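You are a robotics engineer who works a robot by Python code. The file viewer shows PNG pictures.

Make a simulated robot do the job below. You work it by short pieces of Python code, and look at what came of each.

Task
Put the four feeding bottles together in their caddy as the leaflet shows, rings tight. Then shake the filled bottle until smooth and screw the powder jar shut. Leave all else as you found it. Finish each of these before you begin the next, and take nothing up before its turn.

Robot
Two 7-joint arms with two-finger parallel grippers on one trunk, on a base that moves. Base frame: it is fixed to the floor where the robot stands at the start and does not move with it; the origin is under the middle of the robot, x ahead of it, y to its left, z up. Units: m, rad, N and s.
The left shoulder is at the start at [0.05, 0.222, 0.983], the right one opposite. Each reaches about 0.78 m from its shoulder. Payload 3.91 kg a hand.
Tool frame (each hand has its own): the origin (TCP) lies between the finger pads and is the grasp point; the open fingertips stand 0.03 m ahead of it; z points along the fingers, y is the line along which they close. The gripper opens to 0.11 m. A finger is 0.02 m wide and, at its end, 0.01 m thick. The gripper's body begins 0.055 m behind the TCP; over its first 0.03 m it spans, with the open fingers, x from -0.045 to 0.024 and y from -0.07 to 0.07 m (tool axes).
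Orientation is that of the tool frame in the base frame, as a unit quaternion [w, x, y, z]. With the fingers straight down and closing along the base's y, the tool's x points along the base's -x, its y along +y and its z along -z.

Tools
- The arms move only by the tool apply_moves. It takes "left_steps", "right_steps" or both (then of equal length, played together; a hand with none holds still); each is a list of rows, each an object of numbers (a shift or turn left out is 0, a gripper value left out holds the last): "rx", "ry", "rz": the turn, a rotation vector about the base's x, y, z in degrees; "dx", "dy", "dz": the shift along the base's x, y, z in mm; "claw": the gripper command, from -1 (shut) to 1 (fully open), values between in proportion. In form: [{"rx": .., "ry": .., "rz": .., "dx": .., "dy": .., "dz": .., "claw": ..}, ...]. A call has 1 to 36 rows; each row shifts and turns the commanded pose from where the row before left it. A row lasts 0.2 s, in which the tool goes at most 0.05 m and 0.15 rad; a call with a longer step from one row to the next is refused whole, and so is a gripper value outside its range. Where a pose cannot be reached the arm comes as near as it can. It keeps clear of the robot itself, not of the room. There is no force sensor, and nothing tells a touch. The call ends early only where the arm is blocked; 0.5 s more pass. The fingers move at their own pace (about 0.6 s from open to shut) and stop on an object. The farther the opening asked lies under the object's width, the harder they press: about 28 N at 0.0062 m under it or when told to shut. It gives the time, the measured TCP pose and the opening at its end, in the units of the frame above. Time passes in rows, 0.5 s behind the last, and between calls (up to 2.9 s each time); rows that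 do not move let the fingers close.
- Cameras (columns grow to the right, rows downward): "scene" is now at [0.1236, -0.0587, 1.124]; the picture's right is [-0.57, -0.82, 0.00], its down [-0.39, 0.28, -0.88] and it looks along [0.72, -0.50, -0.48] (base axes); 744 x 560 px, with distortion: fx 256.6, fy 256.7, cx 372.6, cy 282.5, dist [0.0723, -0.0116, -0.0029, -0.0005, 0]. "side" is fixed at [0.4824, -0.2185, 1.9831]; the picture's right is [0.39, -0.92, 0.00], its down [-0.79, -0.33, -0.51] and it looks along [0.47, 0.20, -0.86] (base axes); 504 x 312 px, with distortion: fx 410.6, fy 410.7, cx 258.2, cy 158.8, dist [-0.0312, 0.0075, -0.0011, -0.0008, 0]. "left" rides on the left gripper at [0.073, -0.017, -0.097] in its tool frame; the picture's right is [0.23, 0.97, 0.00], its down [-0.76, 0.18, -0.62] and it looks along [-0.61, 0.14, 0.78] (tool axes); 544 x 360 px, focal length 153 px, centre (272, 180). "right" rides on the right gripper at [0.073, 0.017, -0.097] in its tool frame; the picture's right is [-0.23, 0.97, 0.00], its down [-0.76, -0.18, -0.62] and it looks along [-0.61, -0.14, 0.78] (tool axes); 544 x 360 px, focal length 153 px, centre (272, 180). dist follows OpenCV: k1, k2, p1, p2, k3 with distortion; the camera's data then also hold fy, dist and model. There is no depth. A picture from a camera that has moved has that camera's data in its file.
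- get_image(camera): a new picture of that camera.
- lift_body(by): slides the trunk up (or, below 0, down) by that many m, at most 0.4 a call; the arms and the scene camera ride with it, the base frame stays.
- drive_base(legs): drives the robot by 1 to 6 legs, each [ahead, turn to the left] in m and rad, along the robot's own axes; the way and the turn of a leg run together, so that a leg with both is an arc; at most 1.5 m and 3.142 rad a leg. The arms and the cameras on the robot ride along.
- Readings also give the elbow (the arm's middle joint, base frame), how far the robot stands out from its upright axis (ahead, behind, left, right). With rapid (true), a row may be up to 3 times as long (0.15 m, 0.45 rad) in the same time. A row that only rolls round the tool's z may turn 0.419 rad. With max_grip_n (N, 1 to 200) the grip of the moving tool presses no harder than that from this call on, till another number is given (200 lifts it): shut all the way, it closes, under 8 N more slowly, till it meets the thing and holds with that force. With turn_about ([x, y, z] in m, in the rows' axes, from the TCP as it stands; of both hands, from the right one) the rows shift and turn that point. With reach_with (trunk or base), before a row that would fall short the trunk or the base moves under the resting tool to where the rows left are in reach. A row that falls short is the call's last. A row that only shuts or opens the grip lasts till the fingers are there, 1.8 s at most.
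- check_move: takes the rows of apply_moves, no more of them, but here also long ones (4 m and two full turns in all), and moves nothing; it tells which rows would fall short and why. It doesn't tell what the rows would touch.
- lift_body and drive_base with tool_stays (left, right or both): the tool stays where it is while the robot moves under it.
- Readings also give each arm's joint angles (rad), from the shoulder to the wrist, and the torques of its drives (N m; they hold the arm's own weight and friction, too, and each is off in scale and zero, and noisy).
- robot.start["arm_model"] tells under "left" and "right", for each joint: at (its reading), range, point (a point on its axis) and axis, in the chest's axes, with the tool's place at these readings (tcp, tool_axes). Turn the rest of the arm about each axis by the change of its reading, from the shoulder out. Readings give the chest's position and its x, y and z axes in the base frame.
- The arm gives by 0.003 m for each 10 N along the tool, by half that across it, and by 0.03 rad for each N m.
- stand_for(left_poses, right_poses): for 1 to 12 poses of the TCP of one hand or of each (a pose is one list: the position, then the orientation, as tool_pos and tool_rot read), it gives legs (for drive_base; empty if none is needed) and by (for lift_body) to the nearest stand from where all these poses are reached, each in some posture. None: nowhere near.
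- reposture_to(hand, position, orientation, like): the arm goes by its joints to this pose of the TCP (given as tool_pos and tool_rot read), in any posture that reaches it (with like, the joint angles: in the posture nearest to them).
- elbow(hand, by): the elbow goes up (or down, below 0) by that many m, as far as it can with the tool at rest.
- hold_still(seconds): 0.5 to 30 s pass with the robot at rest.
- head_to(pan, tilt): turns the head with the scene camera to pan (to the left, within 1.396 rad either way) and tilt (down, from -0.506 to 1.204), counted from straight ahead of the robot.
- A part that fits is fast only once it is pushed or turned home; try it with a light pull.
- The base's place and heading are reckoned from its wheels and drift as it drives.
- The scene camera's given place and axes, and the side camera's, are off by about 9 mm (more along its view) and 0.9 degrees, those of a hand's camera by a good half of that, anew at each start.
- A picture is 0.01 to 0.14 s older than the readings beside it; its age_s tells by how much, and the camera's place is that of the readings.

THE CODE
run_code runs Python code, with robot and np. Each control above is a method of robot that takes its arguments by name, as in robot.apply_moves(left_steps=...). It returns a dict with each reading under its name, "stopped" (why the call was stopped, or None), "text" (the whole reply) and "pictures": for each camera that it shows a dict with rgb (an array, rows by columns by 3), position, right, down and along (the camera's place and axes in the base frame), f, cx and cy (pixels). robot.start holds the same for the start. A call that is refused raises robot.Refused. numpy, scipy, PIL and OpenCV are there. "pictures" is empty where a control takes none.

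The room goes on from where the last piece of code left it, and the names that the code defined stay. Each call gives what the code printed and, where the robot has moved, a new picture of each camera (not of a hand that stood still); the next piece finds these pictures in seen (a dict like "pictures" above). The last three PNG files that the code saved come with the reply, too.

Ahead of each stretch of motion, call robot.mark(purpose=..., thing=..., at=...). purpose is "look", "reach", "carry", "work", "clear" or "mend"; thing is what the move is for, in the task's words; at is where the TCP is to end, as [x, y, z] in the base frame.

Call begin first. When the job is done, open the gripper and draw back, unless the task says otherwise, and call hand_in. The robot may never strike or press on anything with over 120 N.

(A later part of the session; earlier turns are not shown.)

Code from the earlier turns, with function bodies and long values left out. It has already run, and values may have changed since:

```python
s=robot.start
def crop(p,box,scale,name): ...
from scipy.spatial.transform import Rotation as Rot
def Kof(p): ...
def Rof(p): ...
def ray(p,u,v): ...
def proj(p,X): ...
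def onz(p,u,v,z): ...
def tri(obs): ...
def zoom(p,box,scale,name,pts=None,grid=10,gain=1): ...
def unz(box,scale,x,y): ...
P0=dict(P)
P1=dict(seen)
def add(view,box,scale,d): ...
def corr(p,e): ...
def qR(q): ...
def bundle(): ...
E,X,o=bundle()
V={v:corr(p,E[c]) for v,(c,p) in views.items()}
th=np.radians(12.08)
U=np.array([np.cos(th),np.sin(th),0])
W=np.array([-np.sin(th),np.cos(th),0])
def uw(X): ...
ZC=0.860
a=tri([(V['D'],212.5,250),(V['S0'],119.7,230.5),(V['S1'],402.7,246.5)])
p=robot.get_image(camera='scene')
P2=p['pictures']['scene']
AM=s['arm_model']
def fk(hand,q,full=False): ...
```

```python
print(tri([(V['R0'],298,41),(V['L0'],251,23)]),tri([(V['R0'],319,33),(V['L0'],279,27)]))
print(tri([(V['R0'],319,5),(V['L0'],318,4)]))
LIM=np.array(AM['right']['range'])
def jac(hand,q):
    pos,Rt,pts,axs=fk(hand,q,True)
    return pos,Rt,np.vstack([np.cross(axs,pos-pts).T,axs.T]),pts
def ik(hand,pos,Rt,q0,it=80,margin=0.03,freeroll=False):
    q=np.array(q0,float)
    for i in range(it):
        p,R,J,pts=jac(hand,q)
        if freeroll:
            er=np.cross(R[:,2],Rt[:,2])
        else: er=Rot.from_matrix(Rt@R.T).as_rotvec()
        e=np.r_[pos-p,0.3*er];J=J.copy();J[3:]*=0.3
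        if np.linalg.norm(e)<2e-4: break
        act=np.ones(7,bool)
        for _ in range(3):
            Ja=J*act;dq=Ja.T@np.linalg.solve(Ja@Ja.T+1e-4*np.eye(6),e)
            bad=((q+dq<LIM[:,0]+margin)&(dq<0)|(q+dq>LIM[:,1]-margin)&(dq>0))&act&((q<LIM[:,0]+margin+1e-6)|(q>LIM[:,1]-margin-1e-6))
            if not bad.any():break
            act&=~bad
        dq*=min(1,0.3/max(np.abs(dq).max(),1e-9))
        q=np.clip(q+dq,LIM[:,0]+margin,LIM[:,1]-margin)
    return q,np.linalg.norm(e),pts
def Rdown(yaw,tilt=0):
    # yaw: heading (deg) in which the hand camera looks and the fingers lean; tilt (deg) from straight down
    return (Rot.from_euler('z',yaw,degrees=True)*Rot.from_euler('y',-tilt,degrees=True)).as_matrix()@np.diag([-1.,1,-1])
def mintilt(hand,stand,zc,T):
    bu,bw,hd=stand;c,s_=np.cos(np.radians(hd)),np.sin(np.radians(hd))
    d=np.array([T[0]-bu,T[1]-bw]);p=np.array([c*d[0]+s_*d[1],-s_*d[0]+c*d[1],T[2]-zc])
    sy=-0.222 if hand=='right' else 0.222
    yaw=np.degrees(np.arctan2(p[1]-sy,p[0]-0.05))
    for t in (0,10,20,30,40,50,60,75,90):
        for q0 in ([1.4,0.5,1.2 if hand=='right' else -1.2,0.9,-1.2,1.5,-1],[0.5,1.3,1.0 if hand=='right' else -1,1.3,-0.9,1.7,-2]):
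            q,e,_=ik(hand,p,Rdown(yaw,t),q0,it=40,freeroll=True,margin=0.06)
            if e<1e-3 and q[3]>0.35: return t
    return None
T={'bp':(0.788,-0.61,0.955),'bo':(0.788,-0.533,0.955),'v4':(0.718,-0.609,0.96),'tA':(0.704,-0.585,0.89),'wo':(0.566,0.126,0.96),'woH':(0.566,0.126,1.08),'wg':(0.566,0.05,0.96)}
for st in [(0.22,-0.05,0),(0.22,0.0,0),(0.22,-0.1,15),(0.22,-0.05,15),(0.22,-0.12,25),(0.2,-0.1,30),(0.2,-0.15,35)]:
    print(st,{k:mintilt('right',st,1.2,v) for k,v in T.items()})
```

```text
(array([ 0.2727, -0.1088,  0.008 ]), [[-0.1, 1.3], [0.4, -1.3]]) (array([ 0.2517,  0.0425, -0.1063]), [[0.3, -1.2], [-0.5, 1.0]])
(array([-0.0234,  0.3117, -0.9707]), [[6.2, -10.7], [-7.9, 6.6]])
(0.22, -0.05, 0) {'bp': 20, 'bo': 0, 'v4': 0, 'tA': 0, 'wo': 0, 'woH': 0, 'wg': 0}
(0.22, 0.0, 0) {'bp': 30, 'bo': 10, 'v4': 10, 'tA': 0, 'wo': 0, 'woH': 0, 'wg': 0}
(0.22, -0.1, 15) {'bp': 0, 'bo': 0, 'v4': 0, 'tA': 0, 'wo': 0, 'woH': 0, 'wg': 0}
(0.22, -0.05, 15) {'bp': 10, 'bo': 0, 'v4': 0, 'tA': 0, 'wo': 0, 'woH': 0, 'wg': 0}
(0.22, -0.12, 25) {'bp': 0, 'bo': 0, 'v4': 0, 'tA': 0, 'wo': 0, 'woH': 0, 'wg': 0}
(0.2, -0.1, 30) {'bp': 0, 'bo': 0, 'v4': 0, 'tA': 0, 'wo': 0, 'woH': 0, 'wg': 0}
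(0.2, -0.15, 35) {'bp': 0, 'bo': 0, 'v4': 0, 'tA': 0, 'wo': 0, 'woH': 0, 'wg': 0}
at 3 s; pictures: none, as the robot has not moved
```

```python
robot.mark(purpose='reach',thing='feeding bottles on the mat',at=[0.4623,0.0593,1.272])
r=robot.lift_body(by=0.17)
print(r['text'])
r=robot.head_to(pan=-0.55,tilt=0.72)
P3={c:robot.get_image(camera=c)['pictures'][c] for c in ('left','right','scene')}
zoom(P3['right'],(150,0,450,120),5,'a.png',gain=2.2)
zoom(P3['left'],(150,0,450,120),5,'b.png',gain=2.2)
```

```text
t: 5.7
left_tool_pos: [0.4613, 0.0599, 1.2718]
left_tool_rot: [0.001, -0.001, 1.0, 0.0]
left_width: 0.1103
left_joint angles: [2.213, 0.155, -1.564, 0.942, -1.086, 2.012, -2.241]
left_joint torques: [12.24, 2.01, 4.62, -1.86, -0.07, -0.02, 0.01]
left_elbow: [0.2874, 0.2505, 1.3267]
right_tool_pos: [0.3651, -0.29, 1.2896]
right_tool_rot: [0.0, 0.001, 1.0, 0.0]
right_width: 0.1097
right_joint angles: [-0.258, 2.428, 0.757, 1.48, -0.733, 1.892, -2.637]
right_joint torques: [8.48, 6.05, 3.93, -3.98, 0.1, 0.14, -0.08]
right_elbow: [0.1241, -0.4072, 1.3766]
trunk travel left (down, up): [-0.395, 0.087]
robot x, y, heading: [0.0002, -0.0014, -0.0]
stands out: [0.509, 0.293, 0.311, 0.481]
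chest position: [0.0003, -0.001, 1.1526]
chest axes: [[1.0, 0.0, -0.0001], [0.0, 1.0, 0.0001], [0.0001, -0.0001, 1.0]]
head pan, tilt: [-0.202, 1.201]
at 7 s; pictures: scene, right, left, side, a.png, b.png
```

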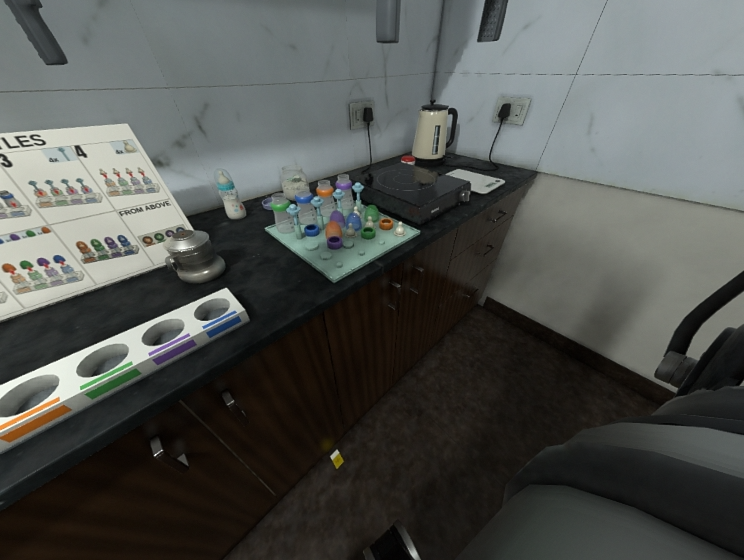

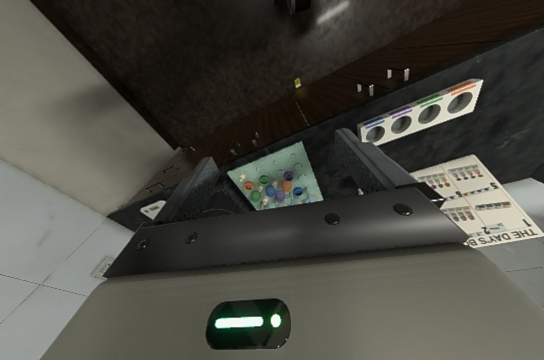

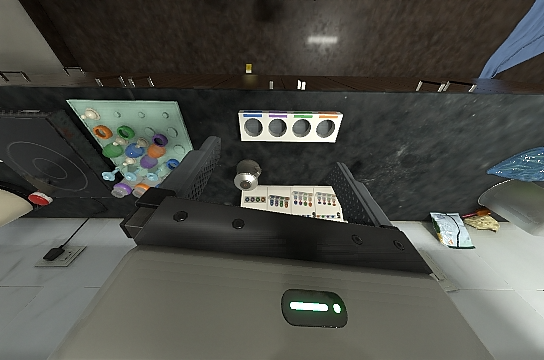

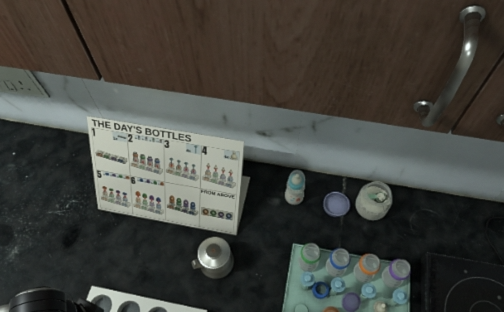

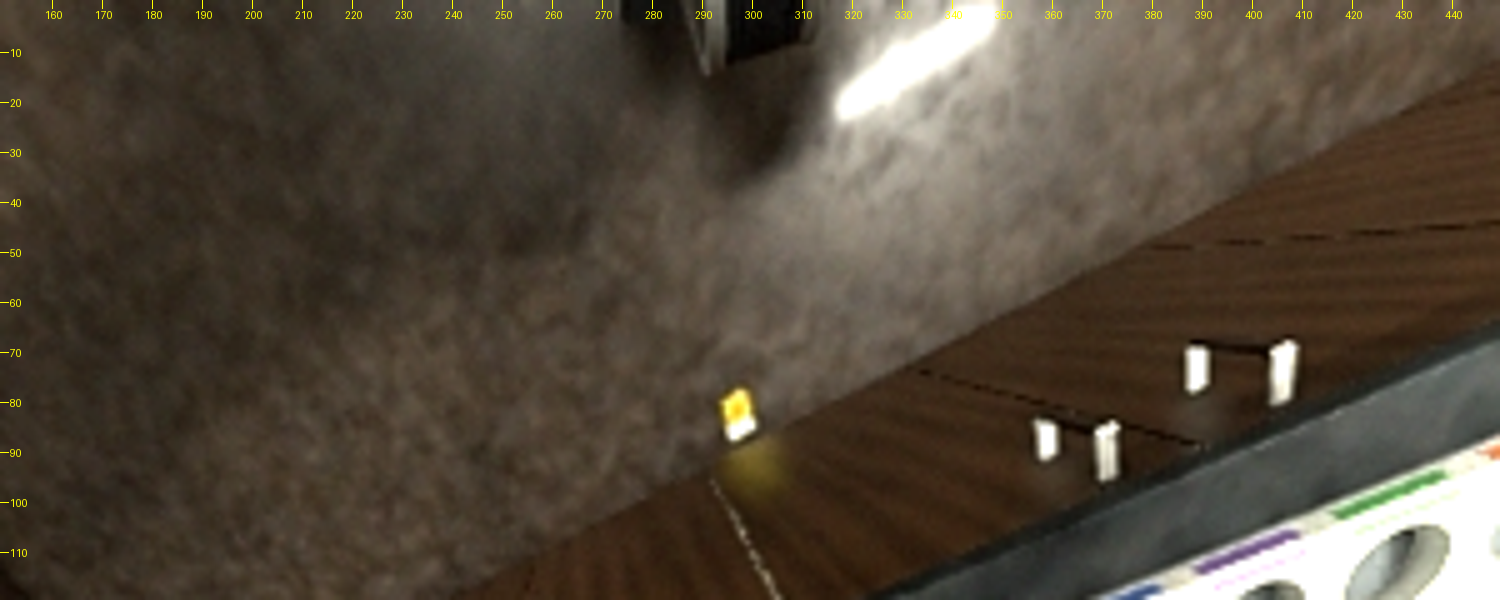

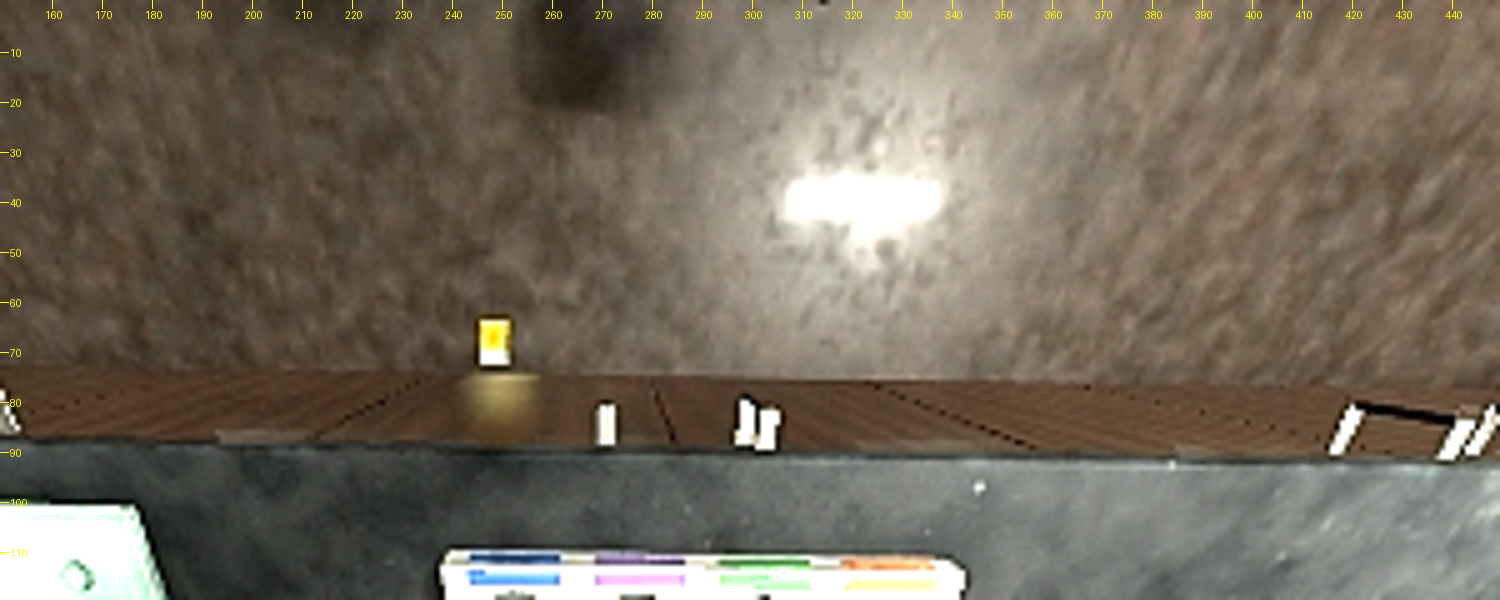

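```python
S3=corr(P3['scene'],E['scene']);R3=corr(P3['right'],E['right']);L3=corr(P3['left'],E['left'])
zoom(P3['scene'],(330,490,480,560),8,'a.png',gain=2)
print(tri([(V['R0'],296,18),(R3,291,14)]))
for uv in [(396,522),(367,545),(420,558)]:
    print(uv,tri([(V['R0'],296,18),(R3,291,14),(S3,*uv)]),tri([(V['R0'],319,11),(R3,312,8),(S3,*uv)]))
print(tri([(V['L0'],318,4),(L3,314,0.5)]))
```

```text
(array([ 0.2864, -0.2584,  1.1782]), [[71.3, -155.4], [-8.1, 18.6]])
(396, 522) (array([ 0.191 , -0.1607,  0.3918]), [[-1.0, -8.4], [-0.4, 4.7], [-3.5, -2.5]]) (array([ 0.2024, -0.1232,  0.5875]), [[-0.7, -17.3], [-5.1, 1.0], [-18.0, -14.2]])
(367, 545) (array([ 0.1832, -0.1204,  0.203 ]), [[2.7, -3.9], [3.5, 7.0], [12.2, 1.5]]) (array([ 0.1955, -0.0794,  0.4188]), [[0.5, -9.2], [-2.0, 4.8], [-4.7, -3.0]])
(420, 558) (array([ 0.1629, -0.1628,  0.3493]), [[-3.9, -16.3], [-2.6, -1.9], [-21.0, -22.0]]) (array([ 0.1845, -0.1276,  0.6035]), [[-1.3, -29.5], [-6.0, -7.3], [-34.7, -42.4]])
(array([0.3023, 0.093 , 0.89  ]), [[11.5, -21.6], [-6.7, 13.1]])
at 7 s; pictures: a.png
```

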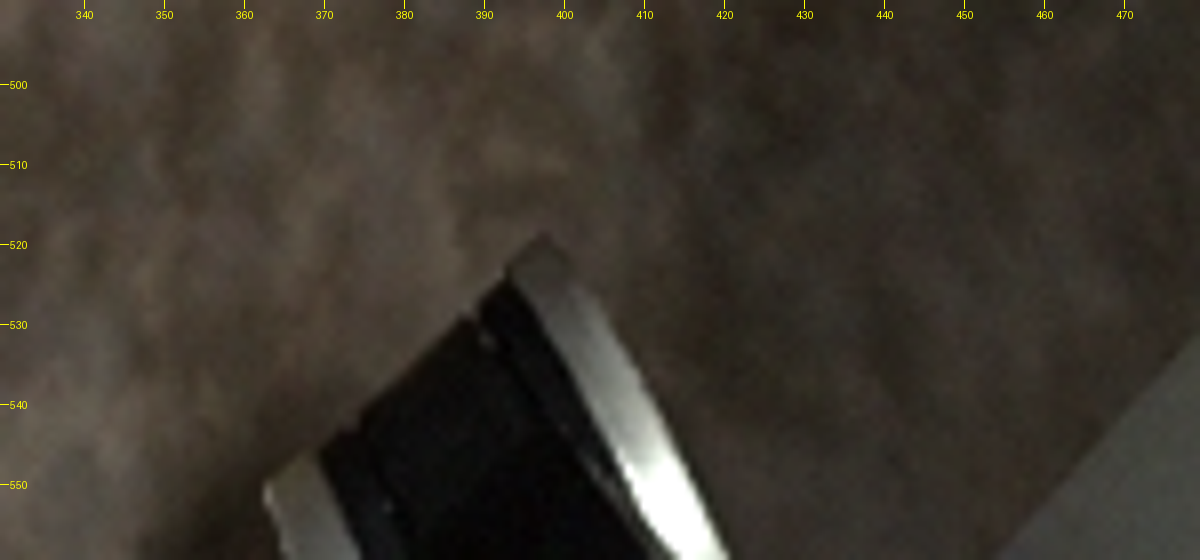

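```python
print(tri([(R3,291,14),(S3,398.5,520)]),tri([(R3,311,8),(S3,364,549)]))
for z in (0.0,0.1,0.2,0.3):
    print(z,'R',[onz(R3,u,0,z)[:2].round(2).tolist() for u in (200,250,272,320,360,400)])
    print(z,'L',[onz(L3,u,0,z)[:2].round(2).tolist() for u in (200,250,290,314,360,400)])
    print(z,'S',[onz(S3,u,v,z)[:2].round(2).tolist() for u,v in ((250,559),(350,559),(440,559),(500,500))])
```

```text
(array([ 0.1812, -0.1644,  0.4418]), [[-0.5, -0.6], [-1.2, -0.6]]) (array([ 0.1837, -0.077 ,  0.4311]), [[-0.0, -0.0], [-0.1, -0.0]])
0.0 R [[-0.05, -0.63], [0.02, -0.34], [0.05, -0.21], [0.11, 0.07], [0.16, 0.3], [0.22, 0.53]]
0.0 L [[0.23, -0.44], [0.16, -0.15], [0.11, 0.08], [0.08, 0.21], [0.02, 0.48], [-0.03, 0.71]]
0.0 S [[0.4, 0.24], [0.22, -0.04], [0.07, -0.29], [0.06, -0.58]]
0.1 R [[-0.03, -0.61], [0.04, -0.34], [0.06, -0.22], [0.12, 0.04], [0.17, 0.26], [0.22, 0.47]]
0.1 L [[0.24, -0.41], [0.18, -0.14], [0.13, 0.07], [0.1, 0.2], [0.05, 0.45], [0.0, 0.66]]
0.1 S [[0.38, 0.21], [0.21, -0.04], [0.07, -0.27], [0.07, -0.53]]
0.2 R [[-0.0, -0.58], [0.06, -0.33], [0.08, -0.22], [0.14, 0.02], [0.18, 0.22], [0.23, 0.42]]
0.2 L [[0.25, -0.37], [0.2, -0.13], [0.15, 0.07], [0.13, 0.19], [0.08, 0.41], [0.03, 0.61]]
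0.2 S [[0.35, 0.19], [0.21, -0.04], [0.08, -0.25], [0.07, -0.49]]
0.3 R [[0.03, -0.55], [0.08, -0.33], [0.1, -0.23], [0.15, -0.01], [0.19, 0.18], [0.24, 0.36]]
0.3 L [[0.26, -0.34], [0.21, -0.11], [0.17, 0.07], [0.15, 0.18], [0.1, 0.38], [0.06, 0.56]]
0.3 S [[0.33, 0.16], [0.2, -0.04], [0.08, -0.23], [0.08, -0.45]]
at 7 s; pictures: none, as the robot has not moved
```

```python
tgt=0.21*U-0.10*W
d=tgt[:2]-np.array([0.0002,-0.0014]);a=np.arctan2(d[1],d[0]);L=np.linalg.norm(d);hd=th+np.radians(15)
print(tgt,a,L,hd)
robot.mark(purpose='reach',thing='feeding bottles on the mat',at=[0.68,-0.14,1.29])
r=robot.drive_base(legs=[[0,float(a)],[float(L),0],[0,float(hd-a)]])
print(r['text'])
```

```text
[ 0.2263 -0.0538  0.    ] -0.2279142740138781 0.23207917661127744 0.47263516144006446
t: 15.6
left_tool_pos: [0.6585, -0.0961, 1.2721]
left_tool_rot: [0.0, 0.117, 0.993, 0.0]
left_width: 0.1103
left_joint angles: [2.213, 0.154, -1.564, 0.937, -1.087, 2.014, -2.244]
left_joint torques: [11.35, 2.12, 4.54, -1.32, -0.05, -0.13, 0.08]
left_elbow: [0.5342, 0.1274, 1.3296]
right_tool_pos: [0.4829, -0.4101, 1.2893]
right_tool_rot: [0.0, 0.116, 0.993, 0.0]
right_width: 0.1097
right_joint angles: [-0.258, 2.428, 0.757, 1.478, -0.733, 1.892, -2.637]
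right_joint torques: [7.8, 5.64, 3.75, -3.7, 0.07, 0.07, -0.02]
right_elbow: [0.2181, -0.4716, 1.3796]
trunk travel left (down, up): [-0.394, 0.088]
robot x, y, heading: [0.1962, -0.0448, -0.232]
stands out: [0.509, 0.293, 0.311, 0.48]
chest position: [0.1942, -0.0464, 1.1524]
chest axes: [[0.9726, -0.2325, 0.0001], [0.2325, 0.9726, 0.0], [-0.0001, 0.0, 1.0]]
head pan, tilt: [-0.55, 0.719]
stopped in leg 2: the robot was blocked; the commanded pose is now the measured one
at 16 s; pictures: scene, right, left, side
```

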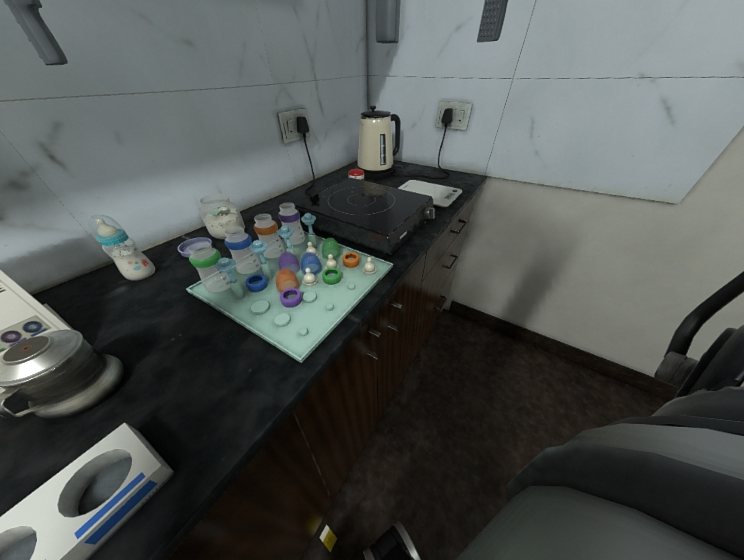

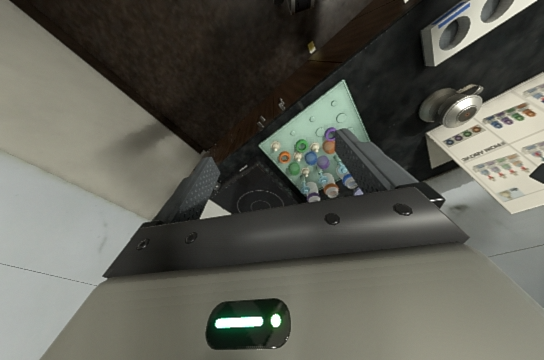

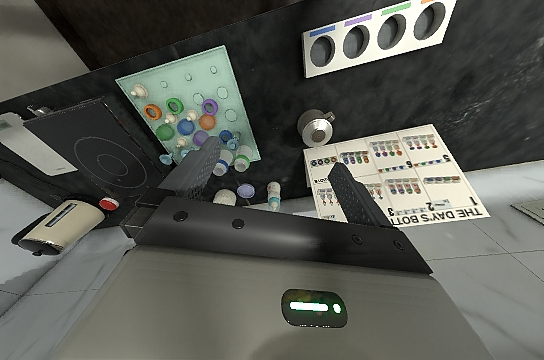

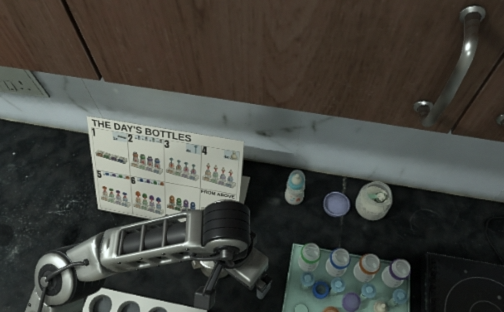

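```python
P4=dict(seen)
robot.mark(purpose='look',thing='gap between the robot and the cabinet',at=[0.6585,-0.0961,1.2721])
r=robot.head_to(pan=0.55,tilt=0.8)
P5=robot.get_image(camera='scene')['pictures']['scene']
zoom(P5,(0,200,744,560),2,'a.png',grid=40,gain=2.2)
zoom(P4['right'],(230,0,450,120),6,'b.png',gain=2.2)
```

```text
at 17 s; pictures: scene, side, a.png, b.png
```

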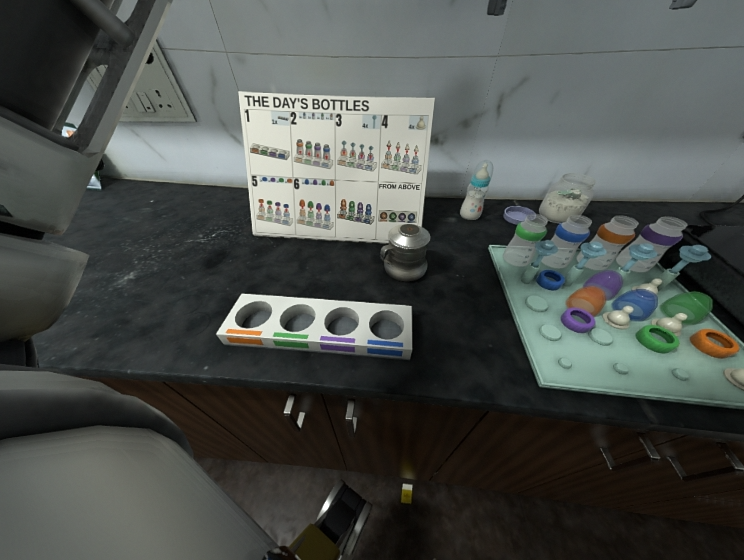

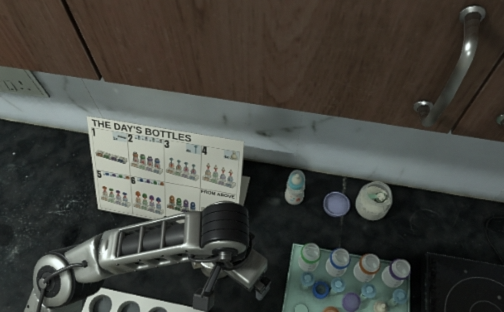

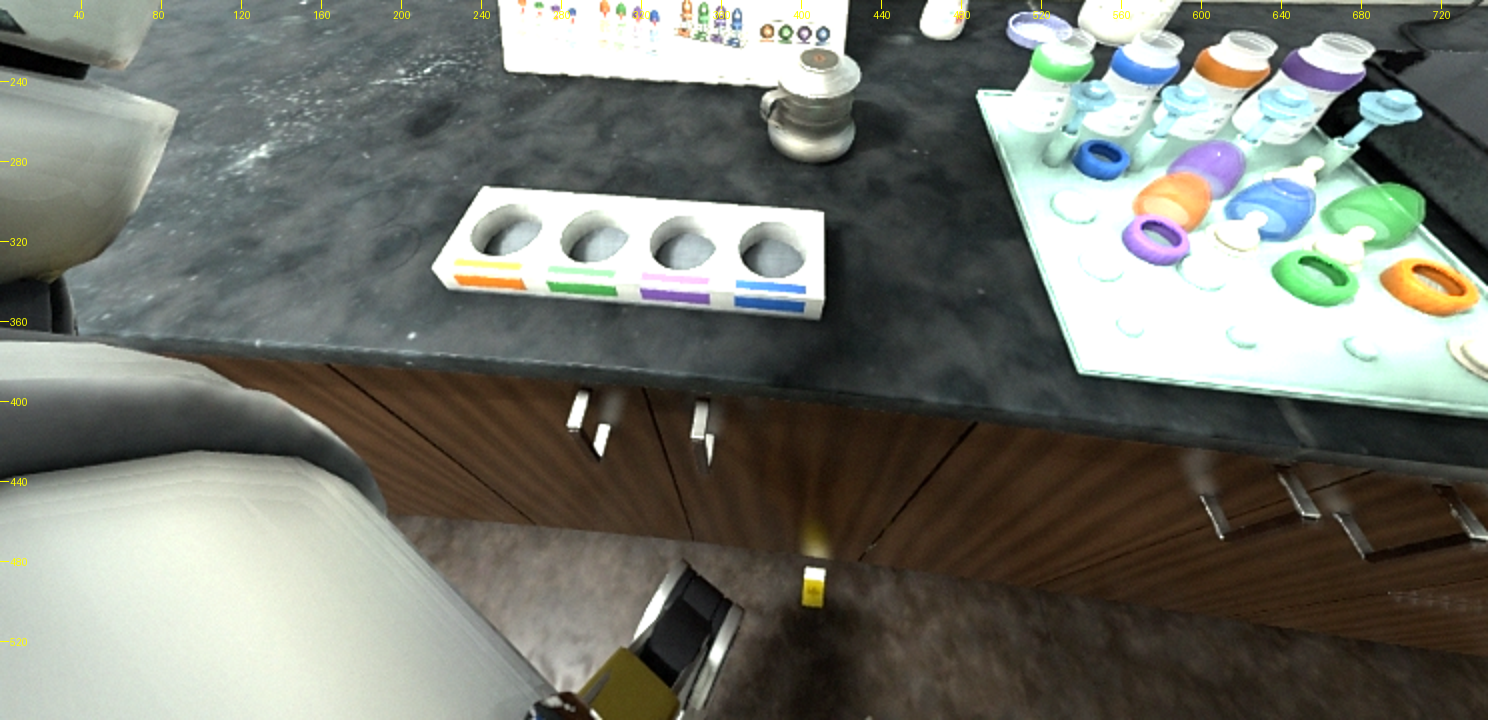

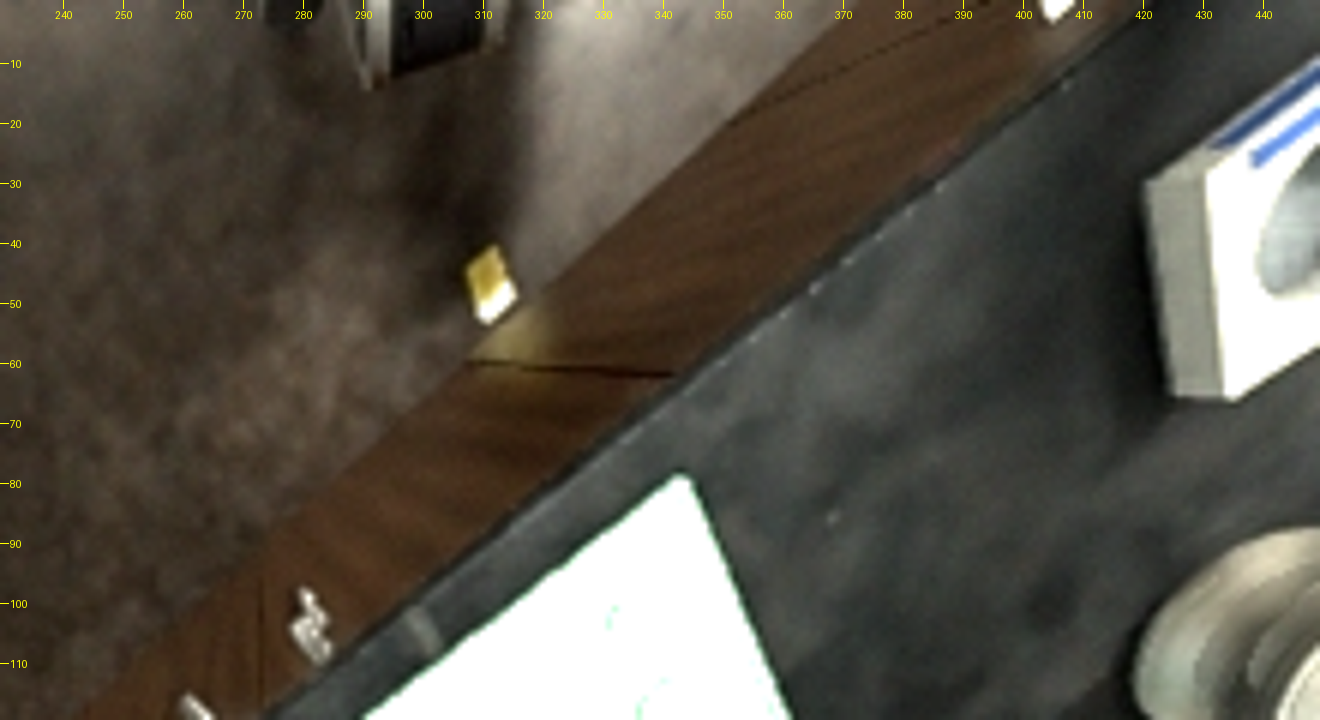

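```python
S5=corr(P5,E['scene'])
for z in (0.40,0.43,0.46):
    for uv in [(343,481),(371,503)]:
        k=onz(S5,*uv,z);print(z,uw(k),Rot.from_euler('z',0.232).apply(k-[0.1962,-0.0448,0]))
print('cab bottom',uw(onz(S5,346,470,0.074)),'edge',uw(onz(S5,322,381,ZC)),'caddy FR',uw(onz(S5,411.5,349.5,0.8925)),'mat FL',uw(onz(S5,540,386,0.866)))
for st in [(0.182,-0.085,10),(0.182,-0.085,15),(0.182,-0.085,20),(0.182,-0.085,25),(0.182,-0.085,30)]:
    print(st,{k:mintilt('right',st,1.153,v) for k,v in T.items()})
```

```text
0.4 [ 0.4183 -0.0154  0.4   ] [0.1833 0.1638 0.4   ]
0.4 [ 0.3838 -0.0917  0.4   ] [0.1849 0.0801 0.4   ]
0.43 [ 0.4144 -0.0185  0.43  ] [0.1812 0.1593 0.43  ]
0.43 [ 0.3812 -0.0921  0.43  ] [0.1827 0.0786 0.43  ]
0.46 [ 0.4106 -0.0216  0.46  ] [0.179  0.1549 0.46  ]
0.46 [ 0.3786 -0.0926  0.46  ] [0.1805 0.0771 0.46  ]
cab bottom [0.4912 0.0131 0.074 ] edge [ 0.4738 -0.0092  0.86  ] caddy FR [ 0.5215 -0.143   0.8925] mat FL [ 0.4977 -0.3311  0.866 ]
(0.182, -0.085, 10) {'bp': 10, 'bo': 0, 'v4': 0, 'tA': 0, 'wo': 0, 'woH': 0, 'wg': 0}
(0.182, -0.085, 15) {'bp': 10, 'bo': 0, 'v4': 0, 'tA': 0, 'wo': 0, 'woH': 0, 'wg': 0}
(0.182, -0.085, 20) {'bp': 10, 'bo': 0, 'v4': 0, 'tA': 0, 'wo': 0, 'woH': 0, 'wg': 0}
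(0.182, -0.085, 25) {'bp': 0, 'bo': 0, 'v4': 0, 'tA': 0, 'wo': 0, 'woH': 0, 'wg': 0}
(0.182, -0.085, 30) {'bp': 0, 'bo': 0, 'v4': 0, 'tA': 0, 'wo': 0, 'woH': 0, 'wg': 0}
at 17 s; pictures: none, as the robot has not moved
```

```python
robot.mark(purpose='reach',thing='feeding bottles on the mat',at=[0.66,-0.08,1.29])
hd=th+np.radians(22)
r=robot.drive_base(legs=[[0,float(hd+0.232)]])
print(r['text'])
r=robot.head_to(pan=-0.72,tilt=0.75)
ST=r
P6={c:robot.get_image(camera=c)['pictures'][c] for c in ('left','right','scene','side')}
```

```text
t: 19.9
left_tool_pos: [0.5502, 0.2554, 1.2729]
left_tool_rot: [0.0, -0.285, 0.959, 0.0]
left_width: 0.1103
left_joint angles: [2.213, 0.152, -1.564, 0.937, -1.087, 2.014, -2.244]
left_joint torques: [11.41, 2.19, 4.61, -1.01, -0.13, -0.02, 0.06]
left_elbow: [0.3021, 0.3191, 1.331]
right_tool_pos: [0.658, -0.09, 1.2903]
right_tool_rot: [0.001, -0.284, 0.959, 0.0]
right_width: 0.1097
right_joint angles: [-0.257, 2.428, 0.757, 1.48, -0.733, 1.892, -2.637]
right_joint torques: [8.36, 5.19, 3.73, -3.48, 0.06, -0.01, -0.06]
right_elbow: [0.521, -0.321, 1.3782]
trunk travel left (down, up): [-0.394, 0.088]
robot x, y, heading: [0.1963, -0.0472, 0.572]
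stands out: [0.509, 0.293, 0.31, 0.481]
chest position: [0.1946, -0.0468, 1.1524]
chest axes: [[0.8383, 0.5452, 0.0001], [-0.5452, 0.8383, 0.0004], [0.0001, -0.0004, 1.0]]
head pan, tilt: [0.55, 0.798]
at 22 s; pictures: scene, right, left, side
```

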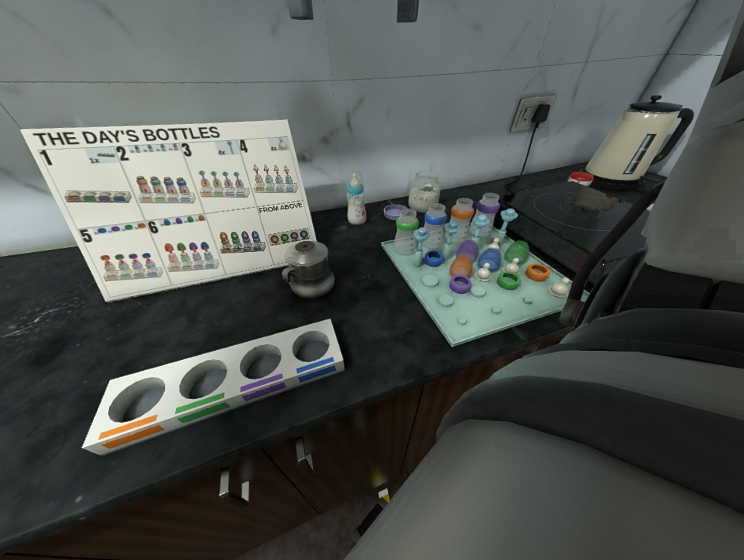

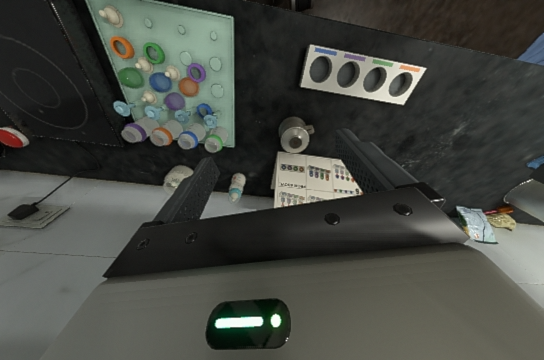

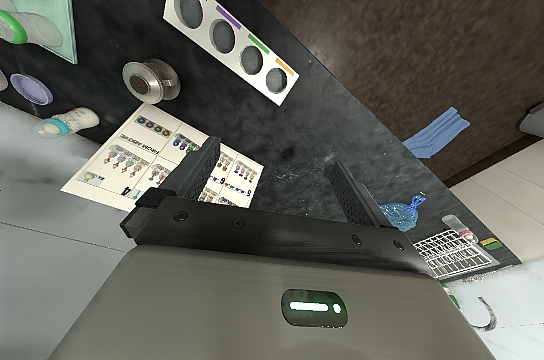

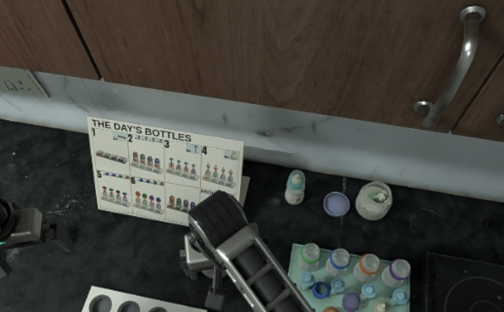

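```python
zoom(P6['right'],(85,0,245,160),9,'a.png')
zoom(P6['scene'],(375,160,585,355),7,'b.png')
zoom(P6['scene'],(70,305,360,465),5,'c.png')
```

```text
at 22 s; pictures: a.png, b.png, c.png
```

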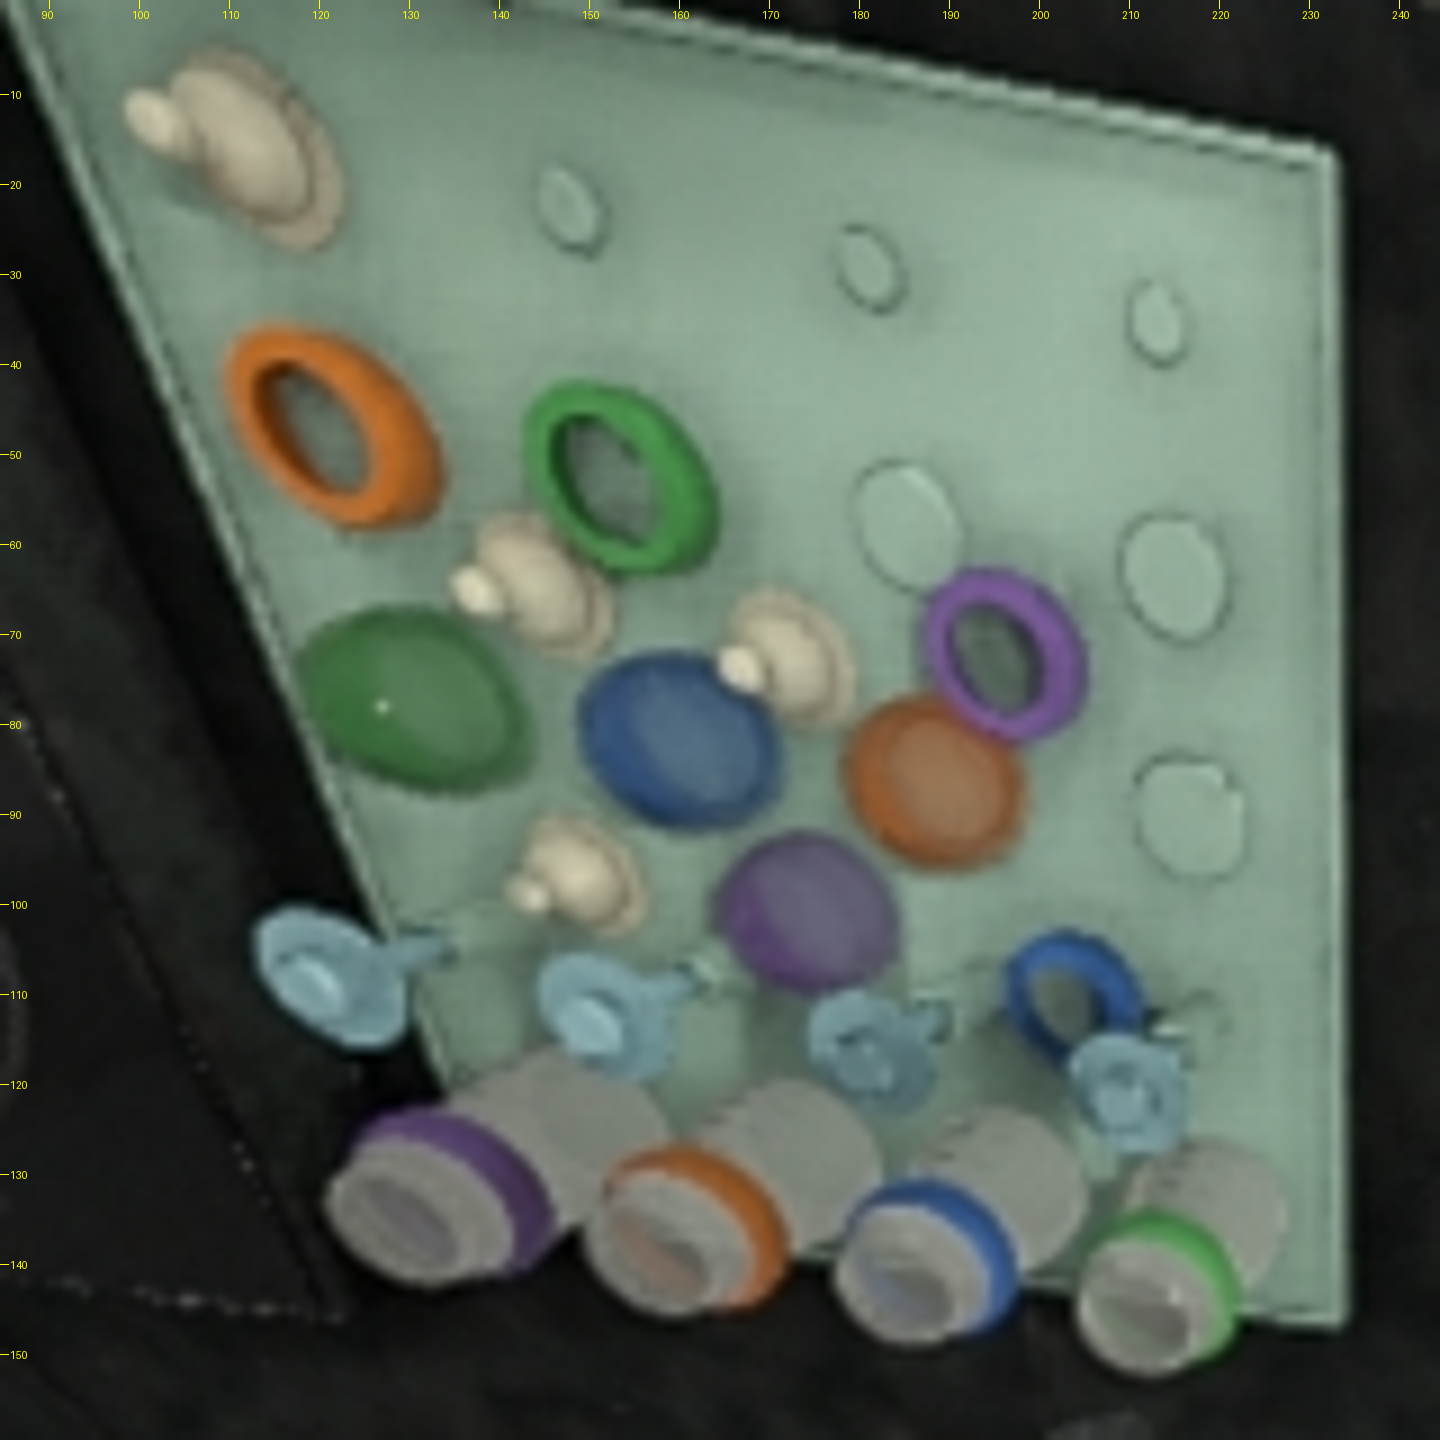

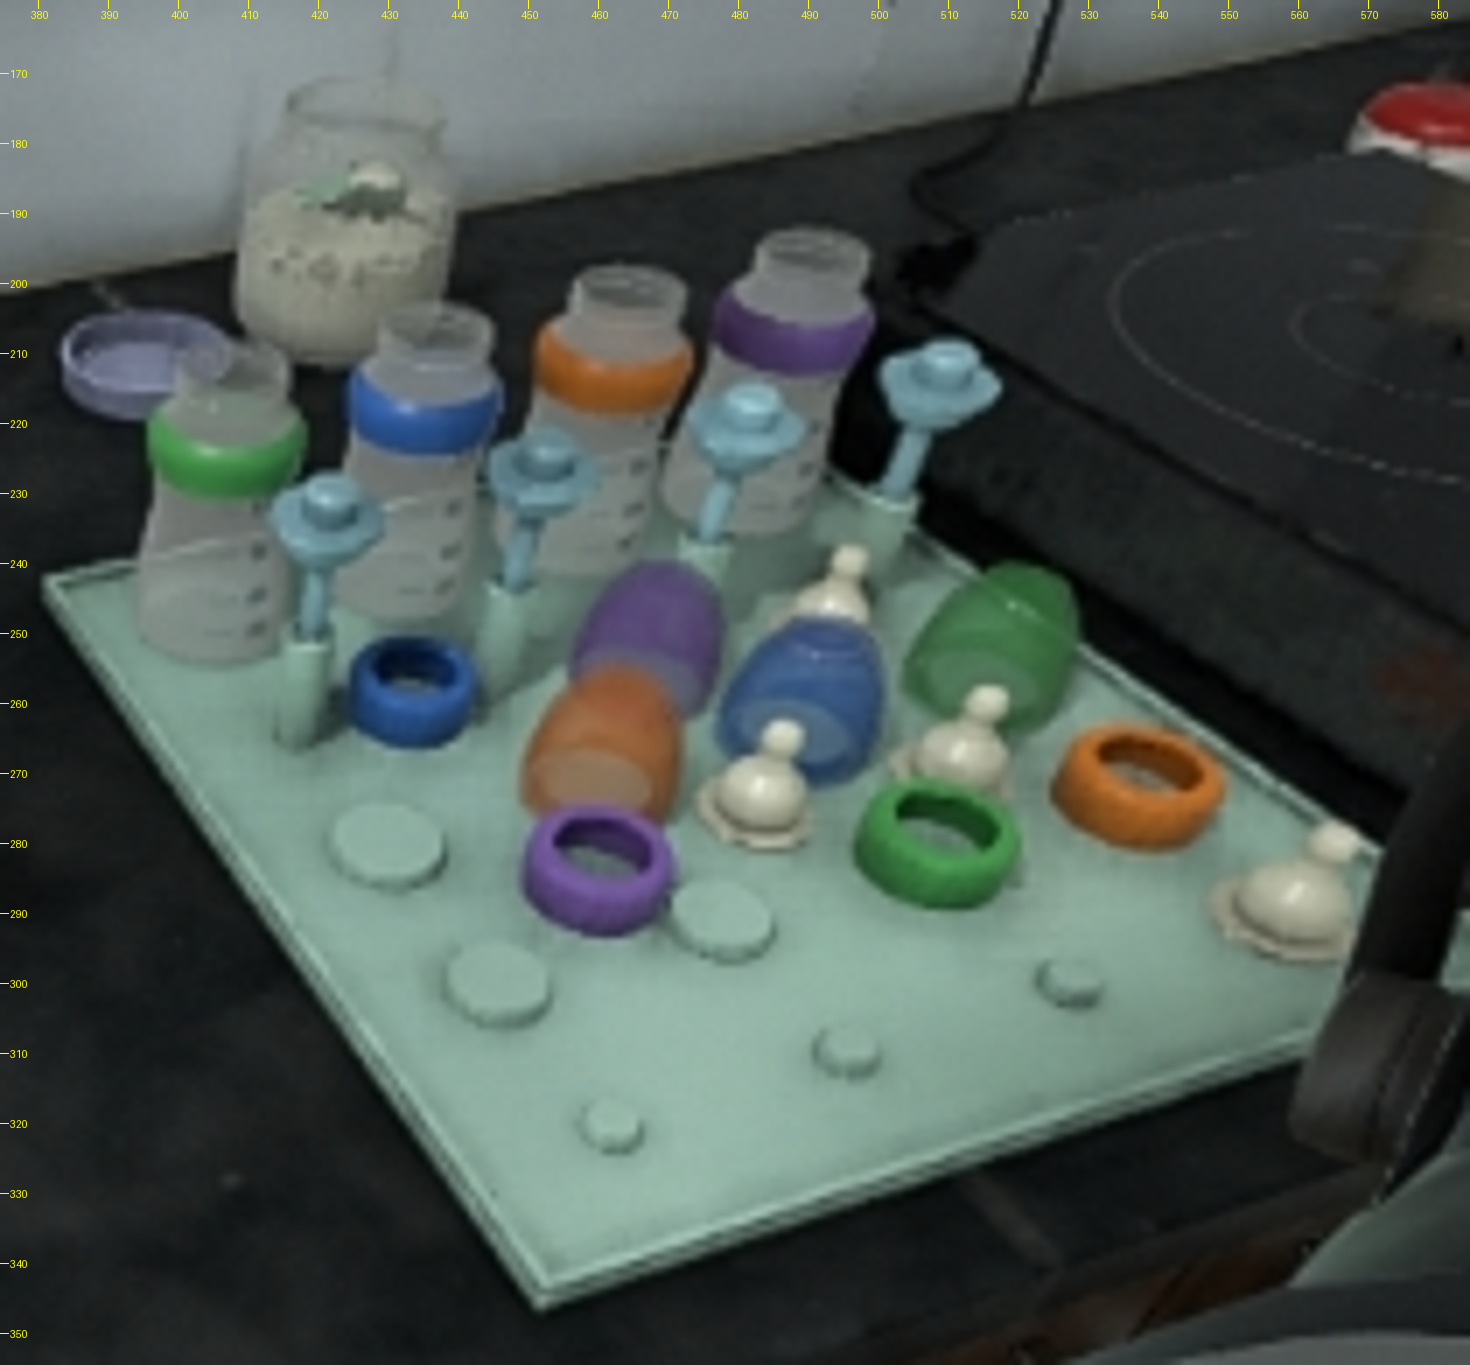

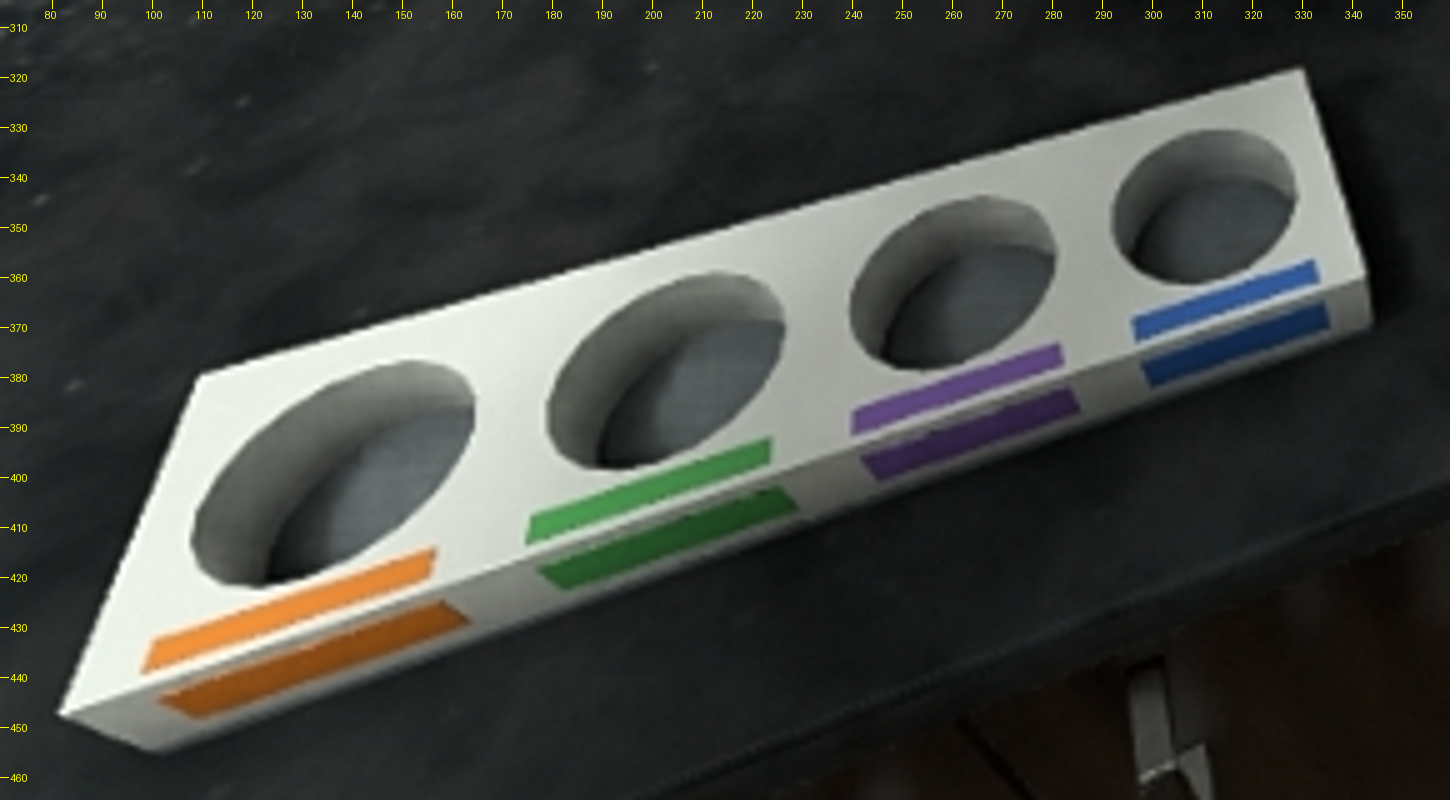

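```python
zoom(P6['right'],(290,35,435,115),10,'a.png')
zoom(P6['left'],(150,0,310,115),9,'b.png')
zoom(P6['scene'],(15,110,325,310),5,'c.png',grid=0)
```

```text
at 22 s; pictures: a.png, b.png, c.png
```

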